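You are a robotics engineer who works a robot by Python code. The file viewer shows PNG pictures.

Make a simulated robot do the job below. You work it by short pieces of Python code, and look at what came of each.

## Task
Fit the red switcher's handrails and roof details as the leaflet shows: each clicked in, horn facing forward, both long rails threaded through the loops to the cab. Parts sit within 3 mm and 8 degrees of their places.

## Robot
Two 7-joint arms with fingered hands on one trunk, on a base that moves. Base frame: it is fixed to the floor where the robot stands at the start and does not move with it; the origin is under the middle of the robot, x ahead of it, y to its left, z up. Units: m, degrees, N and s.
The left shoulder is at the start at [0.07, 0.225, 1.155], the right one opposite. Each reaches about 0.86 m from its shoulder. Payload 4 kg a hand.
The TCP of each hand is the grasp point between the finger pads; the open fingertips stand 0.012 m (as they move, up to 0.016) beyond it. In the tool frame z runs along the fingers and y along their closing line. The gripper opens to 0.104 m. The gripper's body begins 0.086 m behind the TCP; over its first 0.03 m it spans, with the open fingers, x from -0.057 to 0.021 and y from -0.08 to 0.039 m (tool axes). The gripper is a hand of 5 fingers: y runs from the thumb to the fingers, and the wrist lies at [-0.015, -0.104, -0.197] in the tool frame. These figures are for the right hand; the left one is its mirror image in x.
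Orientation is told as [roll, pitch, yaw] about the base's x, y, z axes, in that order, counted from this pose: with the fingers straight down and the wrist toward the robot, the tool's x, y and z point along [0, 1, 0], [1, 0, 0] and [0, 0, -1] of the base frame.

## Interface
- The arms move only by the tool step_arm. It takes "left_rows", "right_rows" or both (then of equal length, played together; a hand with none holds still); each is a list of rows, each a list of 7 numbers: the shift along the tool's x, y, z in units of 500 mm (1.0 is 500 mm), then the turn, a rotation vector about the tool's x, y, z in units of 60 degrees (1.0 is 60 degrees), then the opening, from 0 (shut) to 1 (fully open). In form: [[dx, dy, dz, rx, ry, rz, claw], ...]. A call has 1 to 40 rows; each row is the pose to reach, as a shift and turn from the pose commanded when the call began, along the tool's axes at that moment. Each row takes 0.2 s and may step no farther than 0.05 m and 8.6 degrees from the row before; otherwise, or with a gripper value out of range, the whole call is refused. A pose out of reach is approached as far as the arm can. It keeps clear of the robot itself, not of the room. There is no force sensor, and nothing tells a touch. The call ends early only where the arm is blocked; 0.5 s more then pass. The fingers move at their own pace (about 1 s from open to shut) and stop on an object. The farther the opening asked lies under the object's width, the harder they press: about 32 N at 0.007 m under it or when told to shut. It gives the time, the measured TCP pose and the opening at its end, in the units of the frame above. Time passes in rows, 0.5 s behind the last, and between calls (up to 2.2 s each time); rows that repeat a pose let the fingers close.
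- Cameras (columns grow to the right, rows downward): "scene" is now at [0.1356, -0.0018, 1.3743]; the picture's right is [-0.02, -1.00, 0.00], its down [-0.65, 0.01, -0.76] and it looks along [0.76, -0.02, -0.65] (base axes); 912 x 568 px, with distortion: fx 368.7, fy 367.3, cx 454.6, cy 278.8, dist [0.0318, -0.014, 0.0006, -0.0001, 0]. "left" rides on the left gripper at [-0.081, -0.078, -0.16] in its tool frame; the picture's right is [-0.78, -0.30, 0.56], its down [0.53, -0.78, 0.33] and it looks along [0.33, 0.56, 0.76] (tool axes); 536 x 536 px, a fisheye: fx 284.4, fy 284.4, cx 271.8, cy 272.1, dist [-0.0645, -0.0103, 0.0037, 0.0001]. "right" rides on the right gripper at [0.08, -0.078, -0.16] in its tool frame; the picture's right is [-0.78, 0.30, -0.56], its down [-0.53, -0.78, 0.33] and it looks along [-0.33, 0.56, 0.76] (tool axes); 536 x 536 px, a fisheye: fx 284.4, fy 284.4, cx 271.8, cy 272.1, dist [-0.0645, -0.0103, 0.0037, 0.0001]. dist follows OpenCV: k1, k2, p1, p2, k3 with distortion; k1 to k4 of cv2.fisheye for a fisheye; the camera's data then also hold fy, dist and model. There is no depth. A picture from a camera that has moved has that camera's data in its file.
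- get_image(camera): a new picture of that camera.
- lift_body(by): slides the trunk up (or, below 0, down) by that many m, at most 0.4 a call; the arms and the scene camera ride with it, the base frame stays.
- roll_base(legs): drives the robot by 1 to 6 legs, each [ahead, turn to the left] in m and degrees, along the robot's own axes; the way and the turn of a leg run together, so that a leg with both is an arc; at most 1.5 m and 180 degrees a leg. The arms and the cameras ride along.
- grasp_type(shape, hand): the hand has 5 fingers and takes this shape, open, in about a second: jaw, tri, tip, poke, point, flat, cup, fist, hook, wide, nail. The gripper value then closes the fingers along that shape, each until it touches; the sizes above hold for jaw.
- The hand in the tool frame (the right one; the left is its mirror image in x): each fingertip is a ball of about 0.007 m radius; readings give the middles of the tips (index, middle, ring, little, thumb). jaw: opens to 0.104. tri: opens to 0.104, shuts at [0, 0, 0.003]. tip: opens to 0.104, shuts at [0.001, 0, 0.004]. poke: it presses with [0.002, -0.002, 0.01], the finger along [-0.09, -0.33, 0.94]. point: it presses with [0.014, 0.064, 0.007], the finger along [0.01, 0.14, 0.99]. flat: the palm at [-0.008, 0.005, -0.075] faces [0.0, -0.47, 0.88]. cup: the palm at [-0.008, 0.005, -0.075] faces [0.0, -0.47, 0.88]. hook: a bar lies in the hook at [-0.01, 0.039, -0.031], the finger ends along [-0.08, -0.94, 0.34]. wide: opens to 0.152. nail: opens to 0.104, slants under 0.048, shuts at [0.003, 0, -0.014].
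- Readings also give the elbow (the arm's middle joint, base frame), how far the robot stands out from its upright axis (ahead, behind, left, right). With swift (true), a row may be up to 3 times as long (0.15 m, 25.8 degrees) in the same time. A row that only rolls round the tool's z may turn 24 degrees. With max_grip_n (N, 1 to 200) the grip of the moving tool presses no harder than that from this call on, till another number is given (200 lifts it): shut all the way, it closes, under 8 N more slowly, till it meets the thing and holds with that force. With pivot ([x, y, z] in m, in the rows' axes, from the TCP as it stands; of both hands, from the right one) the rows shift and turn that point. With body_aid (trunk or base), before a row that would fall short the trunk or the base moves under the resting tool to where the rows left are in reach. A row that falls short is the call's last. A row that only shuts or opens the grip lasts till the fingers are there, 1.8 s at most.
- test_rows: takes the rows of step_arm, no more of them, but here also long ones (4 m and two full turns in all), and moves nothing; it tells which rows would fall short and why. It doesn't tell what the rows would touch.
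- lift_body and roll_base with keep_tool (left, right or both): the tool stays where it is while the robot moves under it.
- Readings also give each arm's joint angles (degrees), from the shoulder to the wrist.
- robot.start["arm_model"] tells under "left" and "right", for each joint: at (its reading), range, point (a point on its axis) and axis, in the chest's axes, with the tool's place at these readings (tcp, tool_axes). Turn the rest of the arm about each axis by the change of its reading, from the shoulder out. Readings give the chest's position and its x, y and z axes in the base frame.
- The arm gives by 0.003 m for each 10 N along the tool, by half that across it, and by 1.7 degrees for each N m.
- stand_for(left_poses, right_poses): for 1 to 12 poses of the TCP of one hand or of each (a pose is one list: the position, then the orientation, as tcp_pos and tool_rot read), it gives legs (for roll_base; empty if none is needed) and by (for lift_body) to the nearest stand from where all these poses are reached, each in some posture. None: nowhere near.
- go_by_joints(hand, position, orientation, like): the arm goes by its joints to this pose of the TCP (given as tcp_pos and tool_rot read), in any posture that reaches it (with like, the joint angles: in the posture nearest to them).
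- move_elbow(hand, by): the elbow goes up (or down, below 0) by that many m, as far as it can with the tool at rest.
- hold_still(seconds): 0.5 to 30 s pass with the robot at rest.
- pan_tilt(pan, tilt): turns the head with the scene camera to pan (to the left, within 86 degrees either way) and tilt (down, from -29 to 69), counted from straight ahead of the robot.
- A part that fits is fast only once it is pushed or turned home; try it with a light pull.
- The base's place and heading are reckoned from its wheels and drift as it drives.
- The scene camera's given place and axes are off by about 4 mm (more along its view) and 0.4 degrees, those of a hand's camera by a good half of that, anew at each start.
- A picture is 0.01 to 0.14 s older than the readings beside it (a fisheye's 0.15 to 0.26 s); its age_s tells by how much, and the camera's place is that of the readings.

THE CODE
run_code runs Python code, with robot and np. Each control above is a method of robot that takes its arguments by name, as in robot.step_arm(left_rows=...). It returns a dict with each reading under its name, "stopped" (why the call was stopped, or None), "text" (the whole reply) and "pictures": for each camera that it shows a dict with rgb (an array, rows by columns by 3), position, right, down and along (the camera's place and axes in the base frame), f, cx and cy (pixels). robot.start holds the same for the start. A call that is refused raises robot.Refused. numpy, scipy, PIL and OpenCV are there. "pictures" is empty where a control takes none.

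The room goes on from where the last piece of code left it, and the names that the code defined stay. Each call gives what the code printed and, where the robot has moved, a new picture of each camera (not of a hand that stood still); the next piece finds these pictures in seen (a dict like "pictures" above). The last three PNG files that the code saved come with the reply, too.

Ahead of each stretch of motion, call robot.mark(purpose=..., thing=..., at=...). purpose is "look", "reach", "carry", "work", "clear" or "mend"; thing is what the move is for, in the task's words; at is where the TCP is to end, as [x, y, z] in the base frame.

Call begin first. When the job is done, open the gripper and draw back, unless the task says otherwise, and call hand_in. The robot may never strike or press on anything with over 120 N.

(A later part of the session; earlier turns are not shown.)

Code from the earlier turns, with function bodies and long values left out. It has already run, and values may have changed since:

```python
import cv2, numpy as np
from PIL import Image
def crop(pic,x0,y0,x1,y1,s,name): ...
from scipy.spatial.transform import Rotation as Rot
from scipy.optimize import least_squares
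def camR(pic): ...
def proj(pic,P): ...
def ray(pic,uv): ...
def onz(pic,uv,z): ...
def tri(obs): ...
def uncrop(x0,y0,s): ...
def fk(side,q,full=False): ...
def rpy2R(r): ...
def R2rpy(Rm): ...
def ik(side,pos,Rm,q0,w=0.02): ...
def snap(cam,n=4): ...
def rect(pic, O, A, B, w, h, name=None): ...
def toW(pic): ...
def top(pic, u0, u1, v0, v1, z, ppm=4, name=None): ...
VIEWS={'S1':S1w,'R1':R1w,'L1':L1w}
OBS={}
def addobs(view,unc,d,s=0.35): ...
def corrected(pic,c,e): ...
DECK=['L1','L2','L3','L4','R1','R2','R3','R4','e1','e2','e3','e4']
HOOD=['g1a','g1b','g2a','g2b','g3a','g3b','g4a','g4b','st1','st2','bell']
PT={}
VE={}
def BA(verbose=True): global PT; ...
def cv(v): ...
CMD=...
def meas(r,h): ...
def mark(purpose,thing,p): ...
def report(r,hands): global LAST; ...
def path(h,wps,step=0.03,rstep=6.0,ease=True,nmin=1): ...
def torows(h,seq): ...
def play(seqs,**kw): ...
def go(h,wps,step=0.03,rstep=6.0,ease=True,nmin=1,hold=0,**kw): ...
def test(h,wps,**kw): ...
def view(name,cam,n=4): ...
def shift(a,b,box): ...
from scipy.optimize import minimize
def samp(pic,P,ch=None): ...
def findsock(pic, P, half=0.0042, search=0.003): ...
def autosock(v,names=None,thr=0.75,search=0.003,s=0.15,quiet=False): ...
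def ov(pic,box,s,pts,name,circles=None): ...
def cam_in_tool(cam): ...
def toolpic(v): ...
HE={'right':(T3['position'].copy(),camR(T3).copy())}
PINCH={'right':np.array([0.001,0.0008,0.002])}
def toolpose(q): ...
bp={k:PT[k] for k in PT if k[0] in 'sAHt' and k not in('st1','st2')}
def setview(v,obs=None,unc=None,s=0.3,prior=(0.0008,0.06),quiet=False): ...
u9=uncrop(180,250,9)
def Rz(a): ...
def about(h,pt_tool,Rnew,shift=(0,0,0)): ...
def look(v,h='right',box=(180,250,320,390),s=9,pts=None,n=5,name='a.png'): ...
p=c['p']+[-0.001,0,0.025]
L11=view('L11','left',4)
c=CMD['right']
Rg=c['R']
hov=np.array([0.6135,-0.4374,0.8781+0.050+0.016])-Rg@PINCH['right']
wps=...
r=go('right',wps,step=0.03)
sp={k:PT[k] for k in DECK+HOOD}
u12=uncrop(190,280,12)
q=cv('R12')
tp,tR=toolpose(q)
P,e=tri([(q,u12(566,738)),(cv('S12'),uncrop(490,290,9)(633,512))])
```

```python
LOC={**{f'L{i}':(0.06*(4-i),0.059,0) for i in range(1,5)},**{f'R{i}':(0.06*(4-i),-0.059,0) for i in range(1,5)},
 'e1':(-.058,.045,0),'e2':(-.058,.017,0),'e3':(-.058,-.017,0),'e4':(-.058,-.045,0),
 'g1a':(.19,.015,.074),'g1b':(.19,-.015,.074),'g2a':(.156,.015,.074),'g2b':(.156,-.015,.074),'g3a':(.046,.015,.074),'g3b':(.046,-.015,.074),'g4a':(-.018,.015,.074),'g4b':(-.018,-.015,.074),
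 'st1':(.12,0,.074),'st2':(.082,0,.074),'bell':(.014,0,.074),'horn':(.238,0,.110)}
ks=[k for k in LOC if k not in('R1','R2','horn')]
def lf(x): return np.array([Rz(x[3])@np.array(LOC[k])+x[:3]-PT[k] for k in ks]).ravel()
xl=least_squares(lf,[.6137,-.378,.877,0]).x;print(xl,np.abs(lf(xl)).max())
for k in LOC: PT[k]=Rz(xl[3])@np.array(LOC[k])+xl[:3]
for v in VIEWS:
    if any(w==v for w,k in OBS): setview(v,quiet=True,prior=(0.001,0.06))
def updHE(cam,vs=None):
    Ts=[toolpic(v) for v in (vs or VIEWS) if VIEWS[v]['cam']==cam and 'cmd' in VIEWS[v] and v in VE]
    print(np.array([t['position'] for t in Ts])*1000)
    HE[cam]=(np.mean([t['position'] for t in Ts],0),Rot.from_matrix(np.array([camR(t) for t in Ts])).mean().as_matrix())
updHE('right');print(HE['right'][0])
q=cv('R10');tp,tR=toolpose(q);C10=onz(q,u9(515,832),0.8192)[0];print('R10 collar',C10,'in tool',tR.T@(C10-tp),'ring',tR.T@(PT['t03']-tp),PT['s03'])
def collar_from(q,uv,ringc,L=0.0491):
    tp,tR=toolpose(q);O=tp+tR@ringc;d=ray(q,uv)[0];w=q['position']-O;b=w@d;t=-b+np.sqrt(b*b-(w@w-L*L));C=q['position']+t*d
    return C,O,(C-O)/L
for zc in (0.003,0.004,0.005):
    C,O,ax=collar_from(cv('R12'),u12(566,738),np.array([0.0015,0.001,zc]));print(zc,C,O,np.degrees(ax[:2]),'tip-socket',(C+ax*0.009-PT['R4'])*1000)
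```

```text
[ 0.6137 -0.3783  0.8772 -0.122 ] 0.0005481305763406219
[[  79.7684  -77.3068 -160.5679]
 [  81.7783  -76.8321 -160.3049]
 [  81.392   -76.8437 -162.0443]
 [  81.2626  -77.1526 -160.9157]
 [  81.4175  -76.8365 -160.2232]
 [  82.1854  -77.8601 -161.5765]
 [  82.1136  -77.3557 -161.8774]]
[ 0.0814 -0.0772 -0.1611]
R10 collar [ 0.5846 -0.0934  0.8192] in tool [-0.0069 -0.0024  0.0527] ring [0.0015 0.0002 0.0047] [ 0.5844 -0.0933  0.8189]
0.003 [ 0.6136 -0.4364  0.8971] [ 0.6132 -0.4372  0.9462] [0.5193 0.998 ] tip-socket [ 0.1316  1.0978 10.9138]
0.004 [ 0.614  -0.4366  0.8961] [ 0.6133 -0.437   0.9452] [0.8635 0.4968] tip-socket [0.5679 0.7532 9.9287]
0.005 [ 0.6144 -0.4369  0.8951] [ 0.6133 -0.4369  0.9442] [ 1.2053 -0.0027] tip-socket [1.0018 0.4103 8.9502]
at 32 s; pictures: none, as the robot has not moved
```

```python
def sil(q,box,prims,ss=4,blur=0.7):
    """soft silhouette of convex point sets"""
    x0,y0,x1,y1=box;im=np.zeros(((y1-y0)*ss,(x1-x0)*ss),np.uint8)
    for P in prims:
        uv=(proj(q,P)-[x0,y0]+.5)*ss-.5
        cv2.fillConvexPoly(im,cv2.convexHull(np.round(uv*16).astype(np.int32)),255,cv2.LINE_AA,4)
    im=cv2.resize(im.astype(np.float32)/255,(x1-x0,y1-y0),interpolation=cv2.INTER_AREA)
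    return cv2.GaussianBlur(im,(0,0),blur)
def cyl(a,b,r,n=10,r2=None):
    a=np.asarray(a,float);b=np.asarray(b,float);d=(b-a)/np.linalg.norm(b-a);e=np.cross(d,[0.31,0.83,0.46]);e/=np.linalg.norm(e);f=np.cross(d,e);t=np.arange(n)*2*np.pi/n
    o=np.outer(np.cos(t),e)+np.outer(np.sin(t),f);return np.r_[a+r*o,b+(r if r2 is None else r2)*o]
def st_prims(O,du,dv,yaw,L=0.0491,w=0.0043):
    ax=np.array([du,dv,-np.sqrt(L*L-du*du-dv*dv)])/L;C=O+ax*L
    e=Rz(yaw)@[1,0,0];e=e-ax*(e@ax);e/=np.linalg.norm(e);f=np.cross(-ax,e)
    B=np.array([C+a*w*e+b*w*f+c*ax for a in(-1,1) for b in(-1,1) for c in(-0.0003,0.0012)])
    return [B,cyl(C,C-ax*0.02,0.0015)],C,ax
RING={'right':np.array([0.0015,0.0005,0.0045])}
def fitcollar(v,h,name=None,x0=(0,0,0),L=0.0491):
    q=cv(v);tp,tR=toolpose(q);O=tp+tR@RING[h]
    c=proj(q,O+[0,0,-L])[0];box=(int(c[0])-14,int(c[1])-14,int(c[0])+15,int(c[1])+15)
    I=q['f32'][box[1]:box[3],box[0]:box[2]];Y=(np.minimum(I[...,0]*0.8,I[...,1])-I[...,2])/(I[...,1]+25)
    Y=np.clip((Y-0.22)/0.38,0,1)
    def cost(x):
        pr,C,ax=st_prims(O,x[0]/1000,x[1]/1000,x[2]*5,L);S=sil(q,box,pr)
        cc=proj(q,C)[0]-box[:2];yy,xx=np.mgrid[:29,:29];W=np.clip(10.5-np.hypot(xx-cc[0],yy-cc[1]),0,1)
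        return (W*(S-Y)**2).sum()-(W*Y*Y).sum()
    b=min((cost([a,b_,x0[2]/5]),a,b_) for a in np.arange(-6,6.1,1.5) for b_ in np.arange(-6,6.1,1.5))
    x=np.array([b[1],b[2],x0[2]/5]);r=minimize(cost,x,method='Nelder-Mead',options=dict(xatol=0.01,fatol=1e-3,initial_simplex=x+np.r_[np.zeros((1,3)),np.eye(3)*0.8]))
    x=r.x;pr,C,ax=st_prims(O,x[0]/1000,x[1]/1000,x[2]*5,L)
    if name:
        bx=(box[0]-12,box[1]-22,box[2]+28,box[3]+8);s=14
        im=cv2.resize(np.ascontiguousarray((255*(q['f32'][bx[1]:bx[3],bx[0]:bx[2]]/255)**0.75).astype(np.uint8)),None,fx=s,fy=s,interpolation=cv2.INTER_CUBIC)
        for P in pr: cv2.polylines(im,[cv2.convexHull(np.round(((proj(q,P)-bx[:2]+.5)*s-.5)).astype(np.int32))],True,(0,255,255),1)
        Image.fromarray(im).save(name)
    return dict(O=O,C=C,ax=ax,yaw=x[2]*5,tip=C+ax*0.009,tp=tp,tR=tR,px=proj(q,C)[0],cost=r.fun)
def show(F,k,h='right'):
    print('ring-sock',((F['O']-PT[k])*1000).round(2),'collar-sock',((F['C']-PT[k])*1000).round(2),'tip-sock',((F['tip']-PT[k])*1000).round(2),'tilt',np.degrees(F['ax'][:2]).round(1),'yaw',round(F['yaw'],1),'px',F['px'].round(2),'tool-cmd',((F['tp']-CMD[h]['p'])*1000).round(2),'cost',round(F['cost'],1))
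def loc(v,h,n=5,names=None,search=0.003):
    view(v,h,n);names=names or [k for k in HOOD+DECK[8:] if k not in USED]
    autosock(v,names,thr=0.82,search=search,quiet=True);setview(v,prior=(0.001,0.06));return cv(v)
USED=set()
F=fitcollar('R12','right','b.png');show(F,'R4')
c=CMD['right'];d=PT['R4']-F['tip'];p=c['p']+[d[0],d[1],-0.0105]
mark('carry','first stanchion into its socket',p)
r=play({'right':[(c['p']+[d[0],d[1],-0.003],c['R'],0),(c['p']+[d[0],d[1],-0.006],c['R'],0),(c['p']+[d[0],d[1],-0.0085],c['R'],0),(p,c['R'],0)]});print(r['right_fingertips'])
loc('R13','right');F=fitcollar('R13','right','a.png');show(F,'R4')
view('S13','scene',3);crop(VIEWS['S13'],530,310,590,380,14,'c.png')
```

```text
ring-sock [-0.76  0.38 67.49] collar-sock [ 0.85  1.   18.42] tip-sock [1.15 1.11 9.43] tilt [1.9 0.7] yaw 0.6 px [236.27 340.63] tool-cmd [-0.28  0.07  1.04] cost -75.5
right cmd [ 610.9 -440.2  937.3] [10. -4. -6.] err [ 0.3 -0.8 -0.6] [-0.08  0.21 -0.31] w 0.0002 t 32.7
[[0.002, 0.0061, 0.0042], [-0.0091, -0.0035, -0.0535], [-0.0243, -0.0057, -0.0594], [-0.0373, -0.0072, -0.066], [0.0005, -0.0058, 0.0029]]
R13 n 15 rms 0.06 [0.11 0.03 0.03] [0.6 0.1 0.5]
ring-sock [-1.28 -0.71 55.64] collar-sock [ 1.15 -0.33  6.6 ] tip-sock [ 1.6  -0.26 -2.39] tilt [2.8 0.4] yaw 2.3 px [236.74 339.85] tool-cmd [ 0.35  0.09 -0.32] cost -63.6
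at 33 s; pictures: scene, right, b.png, a.png, c.png
```

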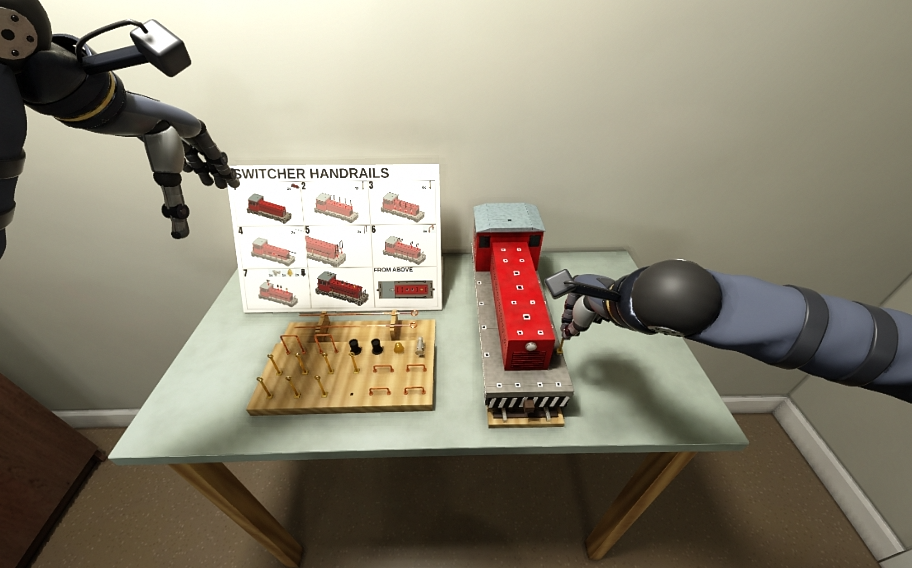

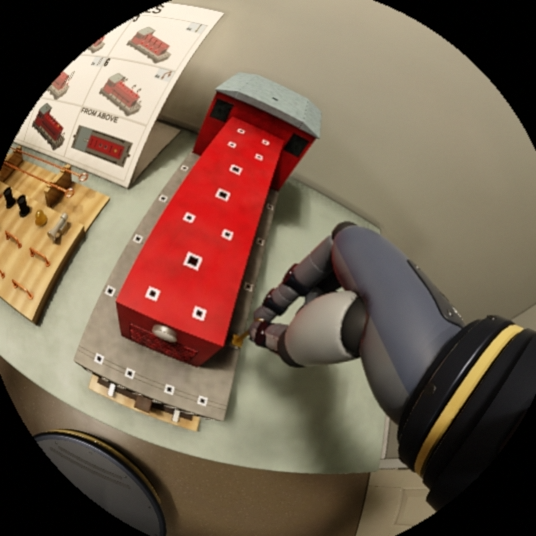

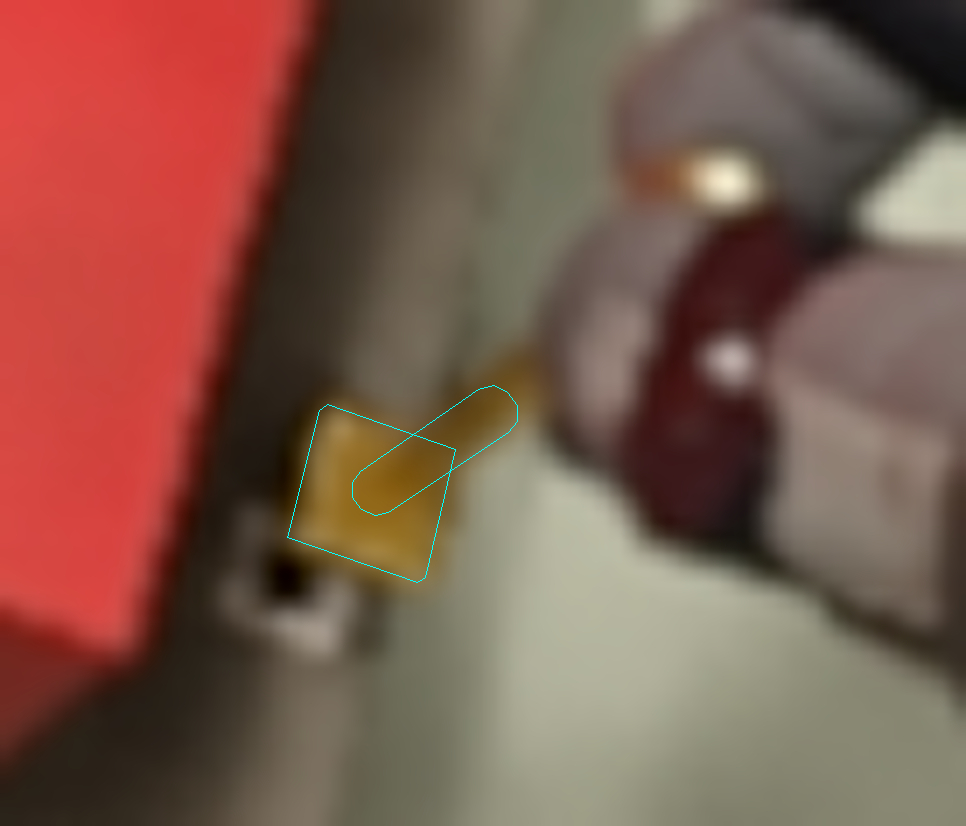

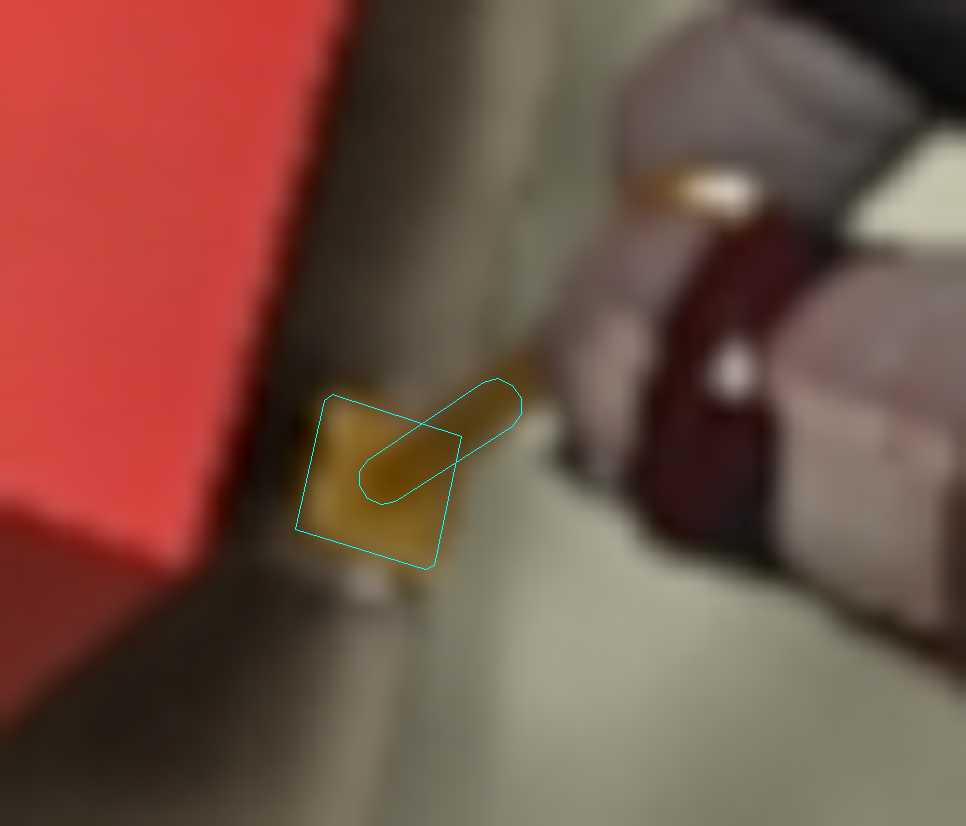

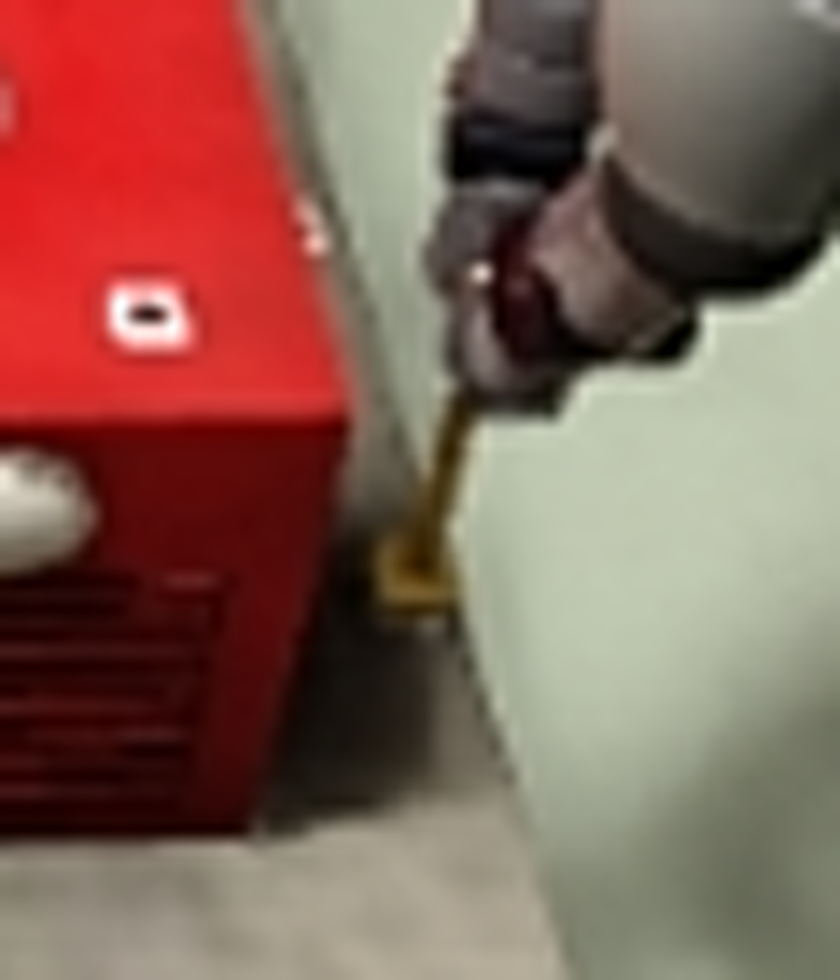

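```python
def fitcollar(v,h,name=None,x0=(0,0,0),L=0.0491,w=0.0045):
    q=cv(v);tp,tR=toolpose(q);O=tp+tR@RING[h]
    c=proj(q,O+[0,0,-L])[0];box=(int(c[0])-16,int(c[1])-16,int(c[0])+17,int(c[1])+17)
    I=q['f32'][box[1]:box[3],box[0]:box[2]];Y=np.minimum(I[...,1]-1.12*I[...,2],(I[...,0]-1.12*I[...,2])*0.75).clip(0,None)
    Y=np.clip(Y/np.percentile(Y,94),0,1);yy,xx=np.mgrid[:33,:33]
    def cost(x):
        pr,C,ax=st_prims(O,x[0]/1000,x[1]/1000,x[2]*5,L,w);S=sil(q,box,pr[:1],blur=0.9);S2=sil(q,box,pr[1:],blur=0.9);S=np.maximum(S,0.7*S2)
        cc=proj(q,C)[0]-box[:2];W=np.clip(11.5-np.hypot(xx-cc[0],yy-cc[1]),0,1)
        return (W*(S-Y)**2).sum()-(W*Y*Y).sum()
    b=min((cost([a,b_,x0[2]/5]),a,b_) for a in np.arange(-6,6.1,1.5) for b_ in np.arange(-6,6.1,1.5))
    x=np.array([b[1],b[2],x0[2]/5]);r=minimize(cost,x,method='Nelder-Mead',options=dict(xatol=0.01,fatol=1e-3,initial_simplex=x+np.r_[np.zeros((1,3)),np.eye(3)*0.8]))
    x=r.x;pr,C,ax=st_prims(O,x[0]/1000,x[1]/1000,x[2]*5,L,w)
    if name:
        bx=(box[0]-8,box[1]-20,box[2]+26,box[3]+4) if h=='right' else (box[0]-26,box[1]-20,box[2]+8,box[3]+4);s=12
        im=cv2.resize(np.ascontiguousarray((255*(q['f32'][bx[1]:bx[3],bx[0]:bx[2]]/255)**0.75).astype(np.uint8)),None,fx=s,fy=s,interpolation=cv2.INTER_CUBIC)
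        for P in pr: cv2.polylines(im,[cv2.convexHull(np.round(((proj(q,P)-bx[:2]+.5)*s-.5)).astype(np.int32))],True,(0,255,255),1)
        Image.fromarray(im).save(name)
    return dict(O=O,C=C,ax=ax,yaw=x[2]*5,tip=C+ax*0.009,tp=tp,tR=tR,px=proj(q,C)[0],cost=r.fun)
for v in('R12','R13'): show(fitcollar(v,'right','b.png'),'R4')
c=CMD['right'];p=c['p']+[0.0003,0.0002,-0.0062]
mark('work','press the first stanchion home',p)
r=go('right',[(p,None,0)],step=0.002,ease=False);print(r['right_fingertips'])
loc('R14','right');F=fitcollar('R14','right','a.png');show(F,'R4')
view('S14','scene',3);crop(VIEWS['S14'],530,310,590,380,14,'c.png')
```

```text
ring-sock [-0.76  0.38 67.49] collar-sock [ 0.79  0.45 18.42] tip-sock [1.07 0.46 9.42] tilt [1.8 0.1] yaw -0.1 px [236.84 340.91] tool-cmd [ 0.86  1.19 11.54] cost -118.2
ring-sock [-1.28 -0.71 55.64] collar-sock [ 1.09 -0.89  6.59] tip-sock [ 1.52 -0.92 -2.39] tilt [ 2.8 -0.2] yaw 0.1 px [237.32 340.13] tool-cmd [ 0.35  0.09 -0.32] cost -121.9
right cmd [ 611.2 -440.   931.1] [10. -4. -6.] err [-0.2 -0.9  0.8] [-0.08  0.21 -0.31] w 0.0002 t 33.9
[[0.002, 0.0061, 0.0042], [-0.0091, -0.0035, -0.0535], [-0.0243, -0.0057, -0.0594], [-0.0373, -0.0072, -0.066], [0.0008, -0.0057, 0.0032]]
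R14 n 15 rms 0.06 [0.   0.03 0.  ] [ 0.5  1.5 -1.1]
ring-sock [-1.77  0.1  48.99] collar-sock [ 1.2  -0.64 -0.01] tip-sock [ 1.74 -0.78 -8.99] tilt [ 3.5 -0.9] yaw -0.8 px [238.12 339.74] tool-cmd [-0.44  0.7  -0.76] cost -123.2
at 34 s; pictures: scene, right, b.png, a.png, c.png
```

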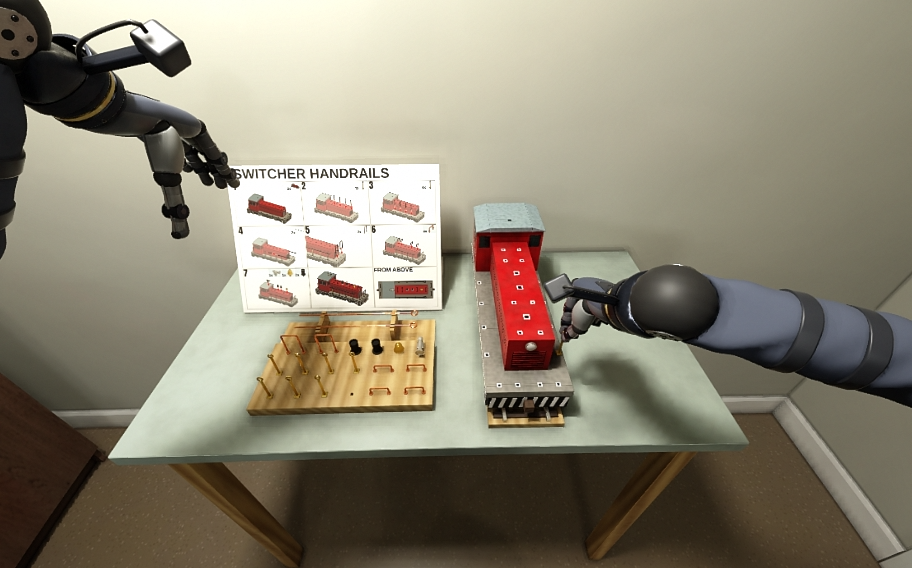

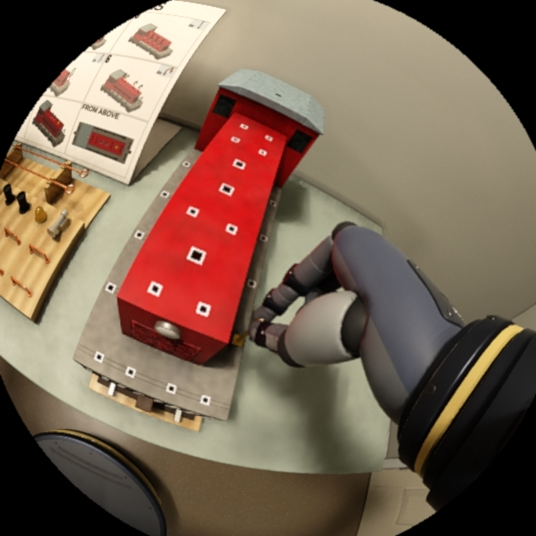

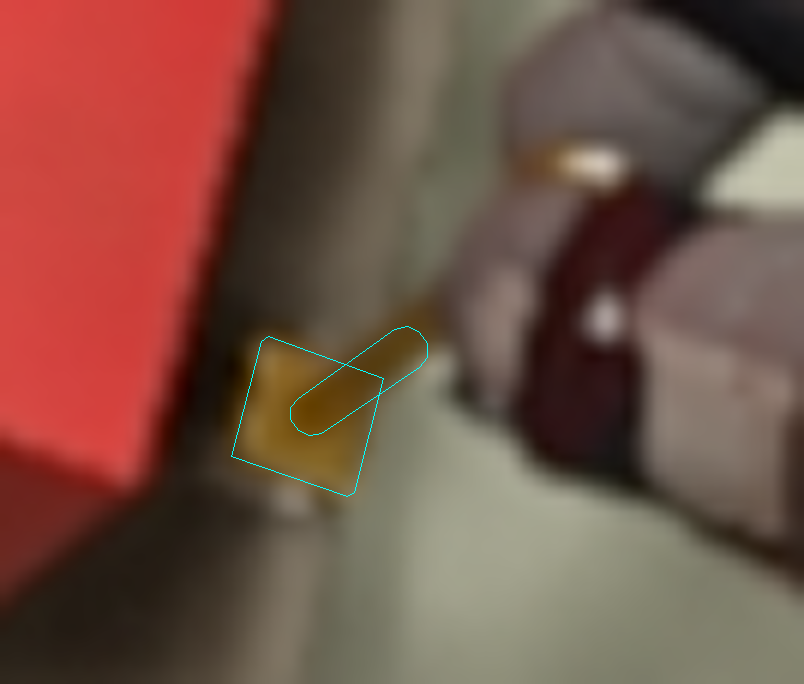

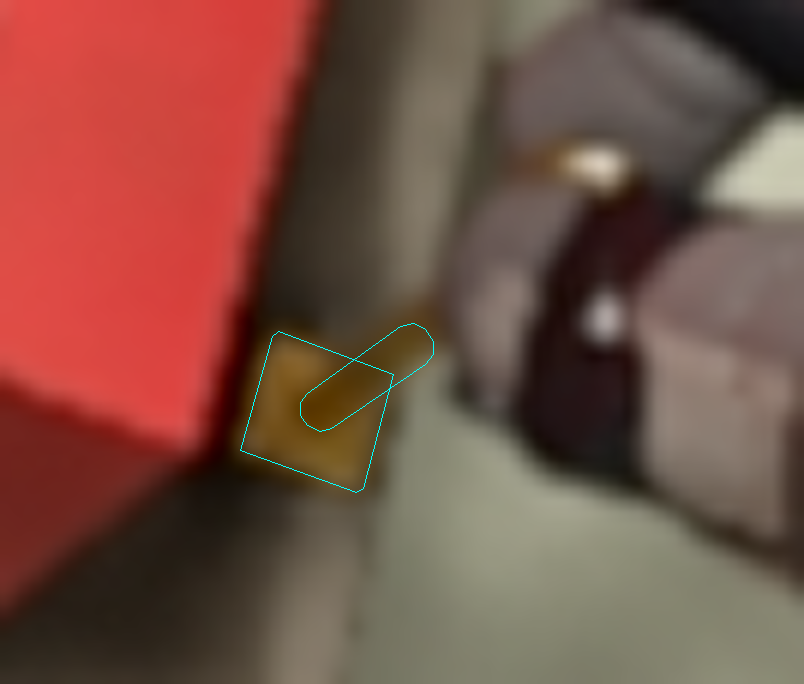

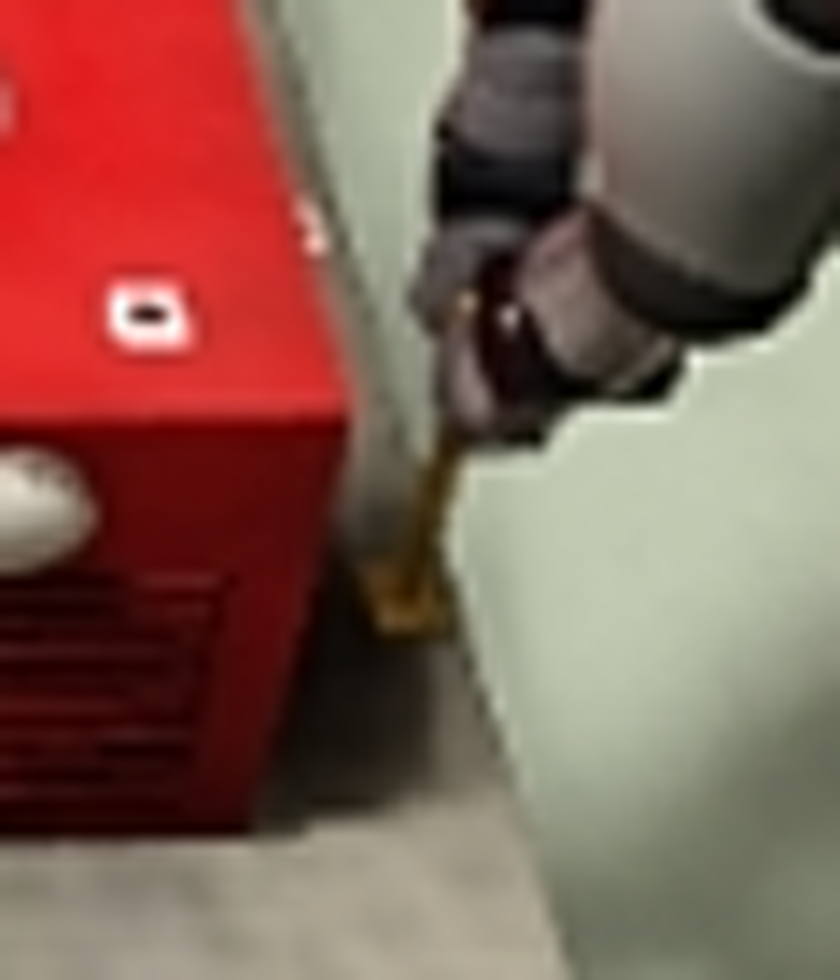

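```python
def seat(F,v,k):
    q=cv(v);d=ray(q,F['px'])[0];w=q['position'][:2]-PT[k][:2];t=-(w@d[:2])/(d[:2]@d[:2]);P=q['position']+t*d
    print('collar if on the socket axis:',((P-PT[k])*1000).round(2))
seat(F,'R14','R4')
c=CMD['right'];p=c['p']+[0.0005,0,-0.003]
mark('work','press the first stanchion home',p)
r=go('right',[(p,None,0)],step=0.0015,ease=False);print(r['right_fingertips'])
loc('R15','right');F=fitcollar('R15','right','a.png');show(F,'R4');seat(F,'R15','R4')
view('S15','scene',3);crop(VIEWS['S15'],530,310,590,380,14,'c.png')
```

```text
collar if on the socket axis: [0.09 0.13 2.8 ]
right cmd [ 611.7 -440.   928.1] [10. -4. -6.] err [-1.2  0.1  3.4] [-0.1   0.01 -0.21] w 0.0002 t 34.9
[[0.0009, 0.0053, 0.0037], [-0.0091, -0.0035, -0.0535], [-0.0244, -0.0043, -0.0625], [-0.037, -0.0068, -0.0672], [0.0008, -0.0057, 0.0032]]
R15 n 14 rms 0.05 [ 0.02  0.   -0.03] [ 0.9  0.5 -1.5]
ring-sock [-1.06 -0.07 47.28] collar-sock [ 1.59 -1.41 -1.73] tip-sock [  2.07  -1.65 -10.72] tilt [ 3.1 -1.6] yaw -0.2 px [238.65 340.39] tool-cmd [-0.24  0.53  0.52] cost -123.8
collar if on the socket axis: [-0.14 -0.2   2.63]
at 35 s; pictures: scene, a.png, c.png
```

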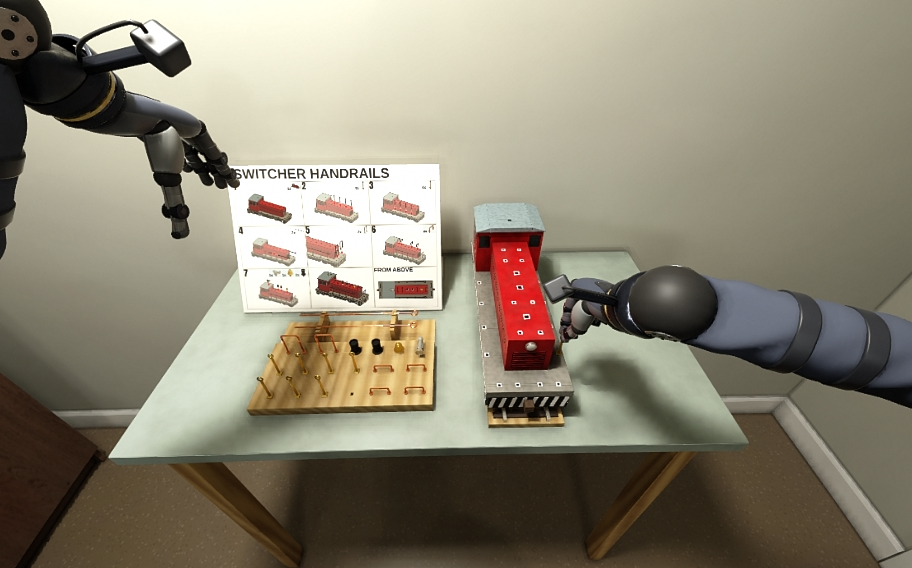

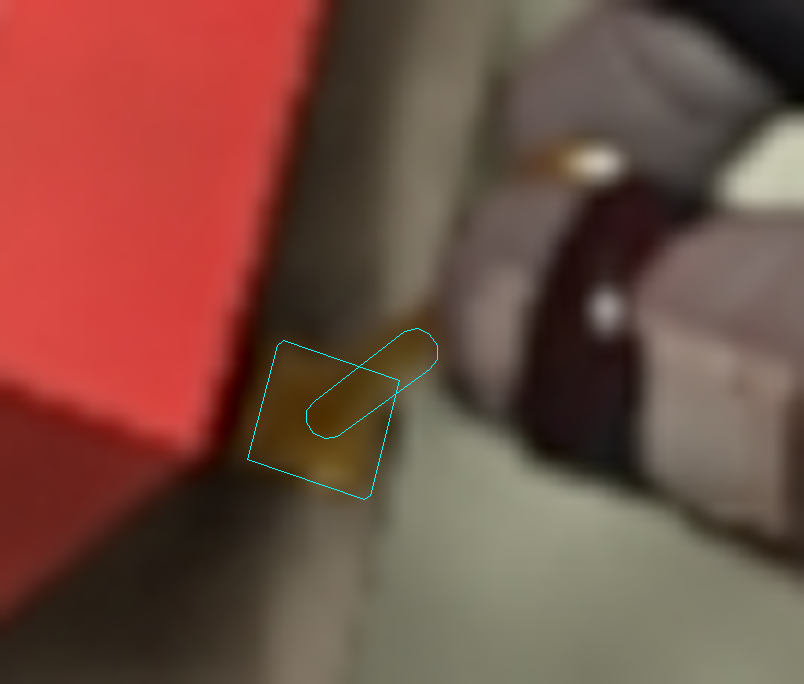

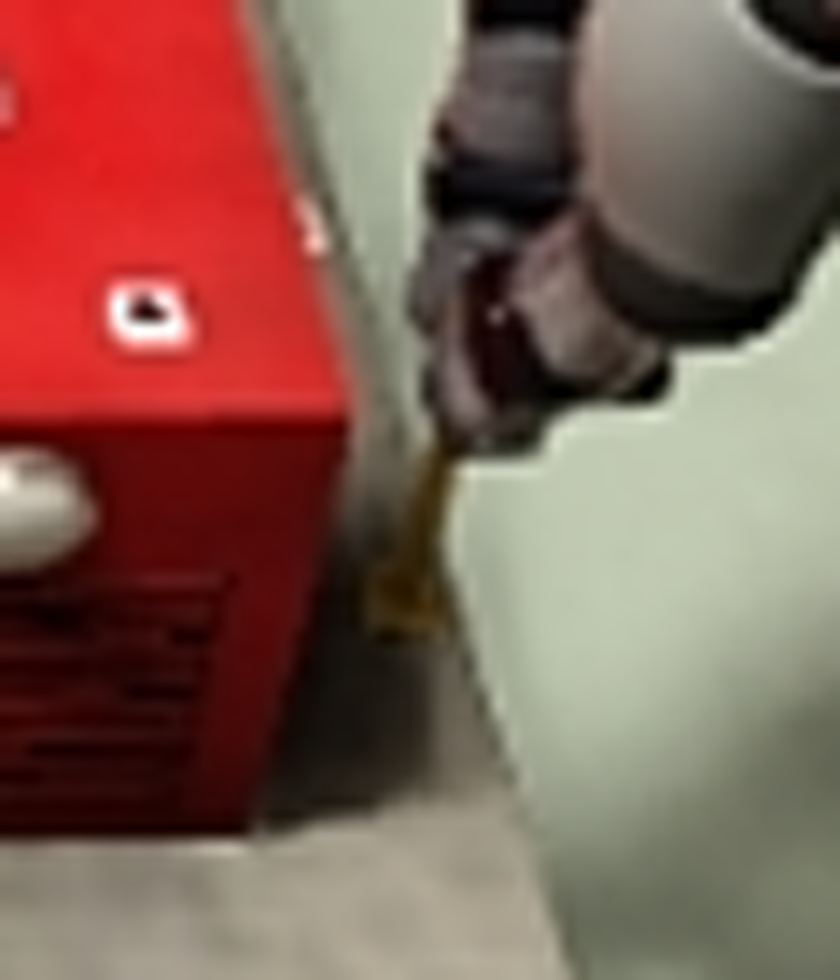

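```python
setview('R11',dict(s12=(97,122),t13=(842,72),s13=(601,323)),u12)
q=cv('R11');d=ray(q,u12(472,830))[0];w=q['position'][:2]-PT['s03'][:2];t=-(w@d[:2])/(d[:2]@d[:2]);print('board hole',q['position']+t*d,PT['s03'])
c=CMD['right'];p=c['p']+[0.0005,0,-0.0022]
mark('work','press the first stanchion home',p)
r=go('right',[(p,None,0)],step=0.0012,ease=False);print(r['right_fingertips'])
loc('R16','right');F=fitcollar('R16','right','a.png');show(F,'R4');seat(F,'R16','R4')
view('S16','scene',3);crop(VIEWS['S16'],530,310,590,380,14,'c.png')
```

```text
R11 n 3 rms 0.19 [-0.01  0.02 -0.01] [ 0.1 -0.6  0.1]
board hole [ 0.584  -0.0939  0.8173] [ 0.5844 -0.0933  0.8189]
right cmd [ 612.2 -440.   925.9] [10. -4. -6.] err [-0.4  0.1  4.1] [-0.11 -0.09 -0.21] w 0.0002 t 35.7
[[0.0018, 0.0065, 0.0041], [-0.0091, -0.0035, -0.0535], [-0.0244, -0.0043, -0.0625], [-0.0367, -0.0069, -0.0674], [0.0008, -0.0057, 0.0032]]
R16 n 14 rms 0.06 [-0.04  0.04  0.04] [ 0.5 -0.1 -1.6]
ring-sock [-0.85  0.03 46.59] collar-sock [ 1.82 -1.37 -2.42] tip-sock [  2.32  -1.63 -11.4 ] tilt [ 3.1 -1.6] yaw -1.4 px [238.69 340.51] tool-cmd [-0.55  0.63  2.03] cost -121.7
collar if on the socket axis: [-0.05 -0.07  2.29]
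at 36 s; pictures: scene, a.png, c.png
```

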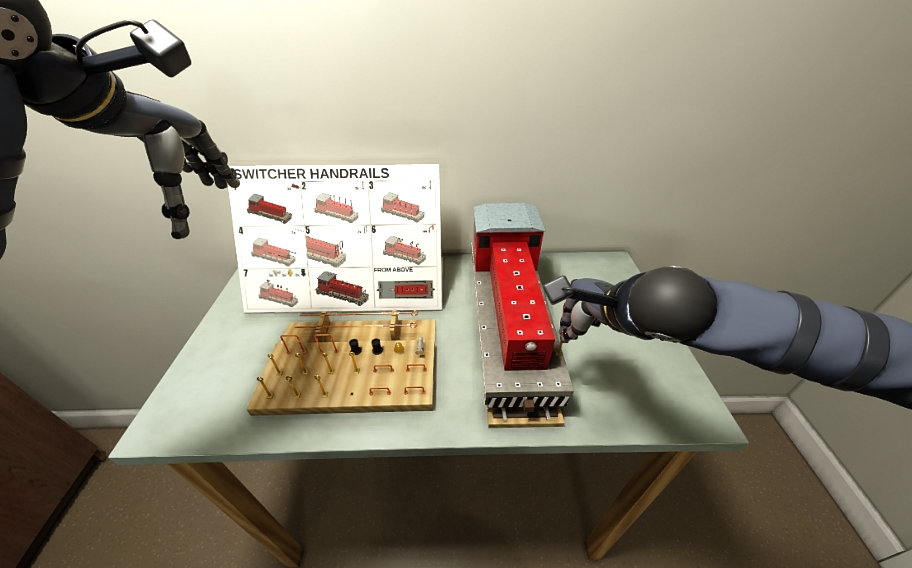

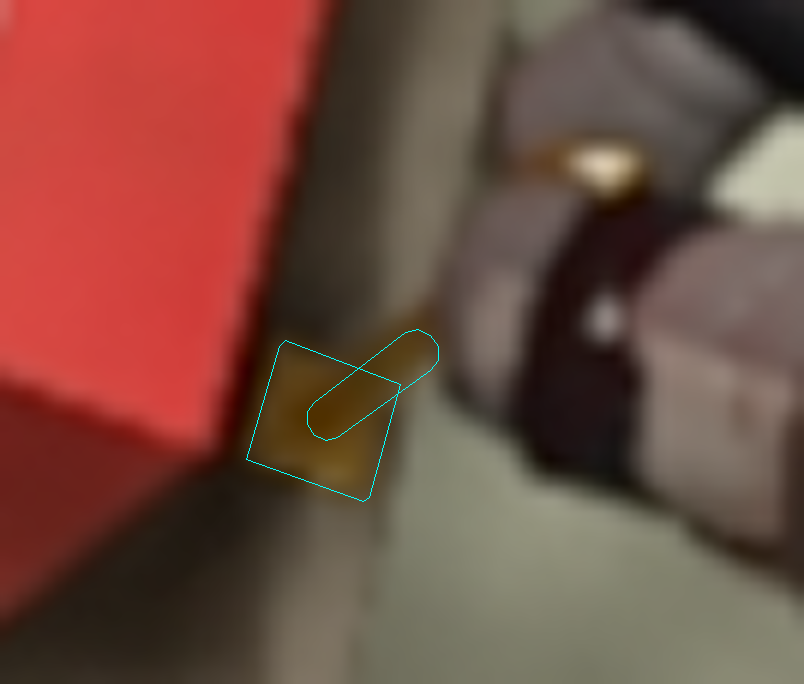

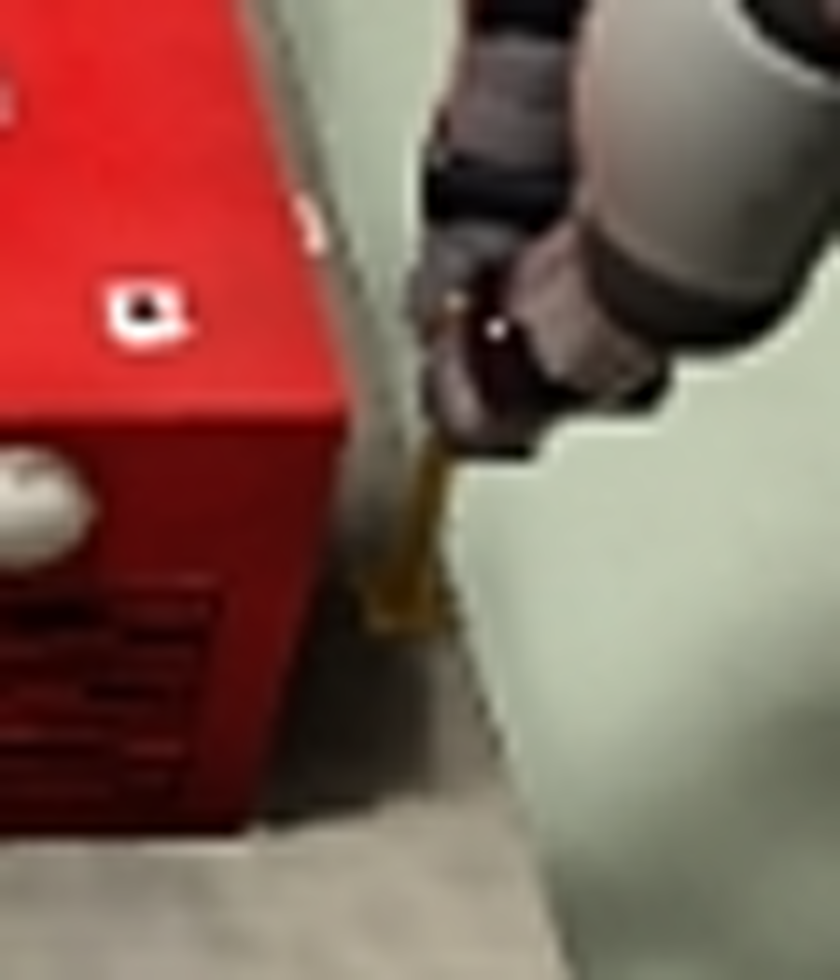

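```python
c=CMD['right'];p=c['p'].copy();p[2]=0.9332
mark('work','light pull on the first stanchion',p)
r=go('right',[(p,None,0)],step=0.003,ease=False);print(r['right_fingertips'])
loc('R17','right');F=fitcollar('R17','right','a.png');show(F,'R4');seat(F,'R17','R4')
```

```text
right cmd [ 612.2 -440.   933.2] [10. -4. -6.] err [-1.2 -0.  -1.4] [-0.18  0.22 -0.31] w 0.0002 t 36.7
[[0.0013, 0.0053, 0.0037], [-0.0091, -0.0035, -0.0535], [-0.0252, -0.0057, -0.0619], [-0.0357, -0.0058, -0.0669], [0.0008, -0.0056, 0.0039]]
R17 n 14 rms 0.06 [-0.05  0.05  0.06] [ 0.4  0.3 -3. ]
ring-sock [-0.54 -0.07 48.9 ] collar-sock [ 0.94 -0.81 -0.18] tip-sock [ 1.22 -0.94 -9.17] tilt [ 1.7 -0.9] yaw -0.9 px [237.7 341.2] tool-cmd [-0.21  0.53 -3.01] cost -124.9
collar if on the socket axis: [-0.07 -0.09  2.43]
at 37 s; pictures: scene, a.png
```

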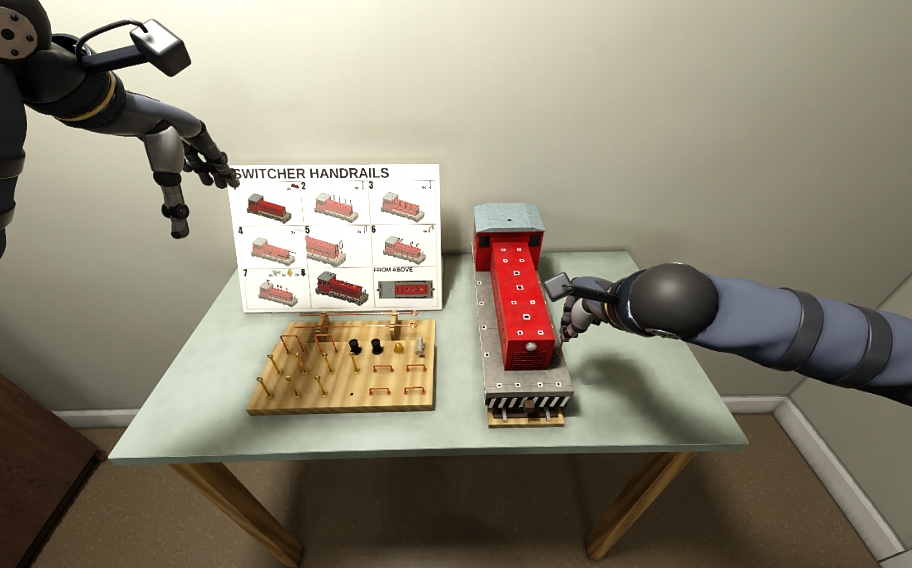

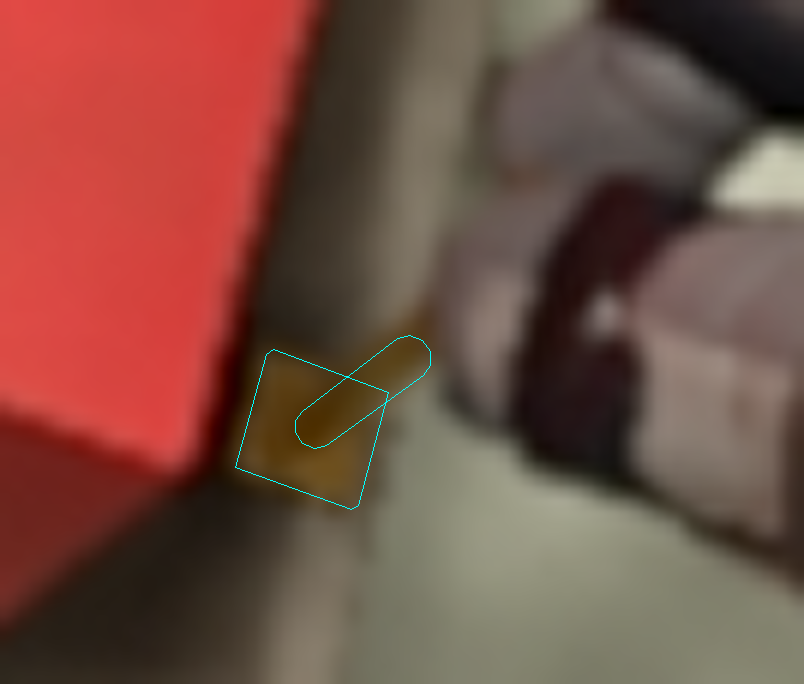

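```python
def path(h,wps,step=0.03,rstep=6.0,ease=True,nmin=1,start=None,rnd=0.02):
    c=CMD[h];K=[start or (c['p'],c['R'],c['g'])]
    for p,Rm,g in wps:
        Rm=K[-1][1] if Rm is None else (rpy2R(Rm) if np.shape(Rm)==(3,) else Rm)
        K.append((K[-1][0] if p is None else np.array(p,float),Rm,K[-1][2] if g is None else g))
    L=[max(np.linalg.norm(b[0]-a[0])/step,np.degrees(Rot.from_matrix(a[1].T@b[1]).magnitude())/rstep,1e-6) for a,b in zip(K,K[1:])]
    cum=np.r_[0,np.cumsum(L)];n=max(nmin,int(np.ceil(cum[-1]*(1.35 if ease else 1)-1e-6)))
    out=[]
    for i in range(1,n+1):
        t=i/n
        if ease: t=0.3*t+0.7*(3*t*t-2*t**3)
        s=t*cum[-1];j=max(min(np.searchsorted(cum,s,side='left')-1,len(L)-1),0);f=min((s-cum[j])/L[j],1)
        a,b=K[j],K[j+1]
        out.append((a[0]+f*(b[0]-a[0]),a[1]@Rot.from_rotvec(f*Rot.from_matrix(a[1].T@b[1]).as_rotvec()).as_matrix(),b[2]))
    return out
def chain(h,*segs):
    out=[]
    for wps,kw in segs: out+=path(h,wps,start=out[-1] if out else None,**kw)
    return out
RING['right']=np.array([0.0015,0.0005,0.003]);PINCH['right']=np.array([0.0015,0.0003,0.0037]);LST=0.0478
USED.add('R4')
RgR=rpy2R([10,-3,-6])
def ringpos(k): return np.r_[PT['s'+k][:2],0.8680]
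c=CMD['right'];p0=c['p'].copy();p0[2]=0.931
mark('clear','first stanchion',p0+[0,0,0.03])
r=play({'right':[(p0,c['R'],0.16),(p0,c['R'],0.16),(p0+[0,0,0.008],c['R'],0.16),(p0+[0,0,0.03],c['R'],0.16)]})
q=loc('R18','right');ov(q,(190,280,290,380),10,{'ring':PT['R4']+[0,0,0.05],'R4':PT['R4']},'b.png')
tg=ringpos('02')-RgR@PINCH['right'];mark('reach','second stanchion',tg)
s=chain('right',([((0.61,-0.425,0.99),None,0.16),((0.60,-0.30,1.0),RgR,0.16),((0.586,-0.10,0.925),RgR,0.16),(tg+[0,0,0.024],RgR,0.16)],dict(step=0.035)),([(tg,RgR,0.16)],dict(step=0.012)))
r=play({'right':s});print(r['right_fingertips'])
bp={k:PT[k] for k in PT if k[0] in 'sAHt' and k not in('st1','st2')}
q=look('R19',pts=bp)
```

```text
right cmd [ 612.2 -440.   961. ] [10. -4. -6.] err [-0.8  0.2  1.4] [-0.19  0.12 -0.11] w 0.02 t 38.0
R18 n 15 rms 0.07 [0.09 0.14 0.05] [ 1.2 -0.9 -2.8]
right cmd [583.4 -50.4 871.4] [10. -3. -6.] err [-1.4  1.  -1. ] [-0.1   0.01 -0.11] w 0.0189 t 42.4
[[-0.0002, 0.0156, 0.0043], [-0.0087, -0.0039, -0.0469], [-0.024, -0.0077, -0.0552], [-0.0358, -0.0086, -0.062], [0.0009, -0.0169, 0.0025]]
at 42 s; pictures: scene, right, b.png, a.png
```

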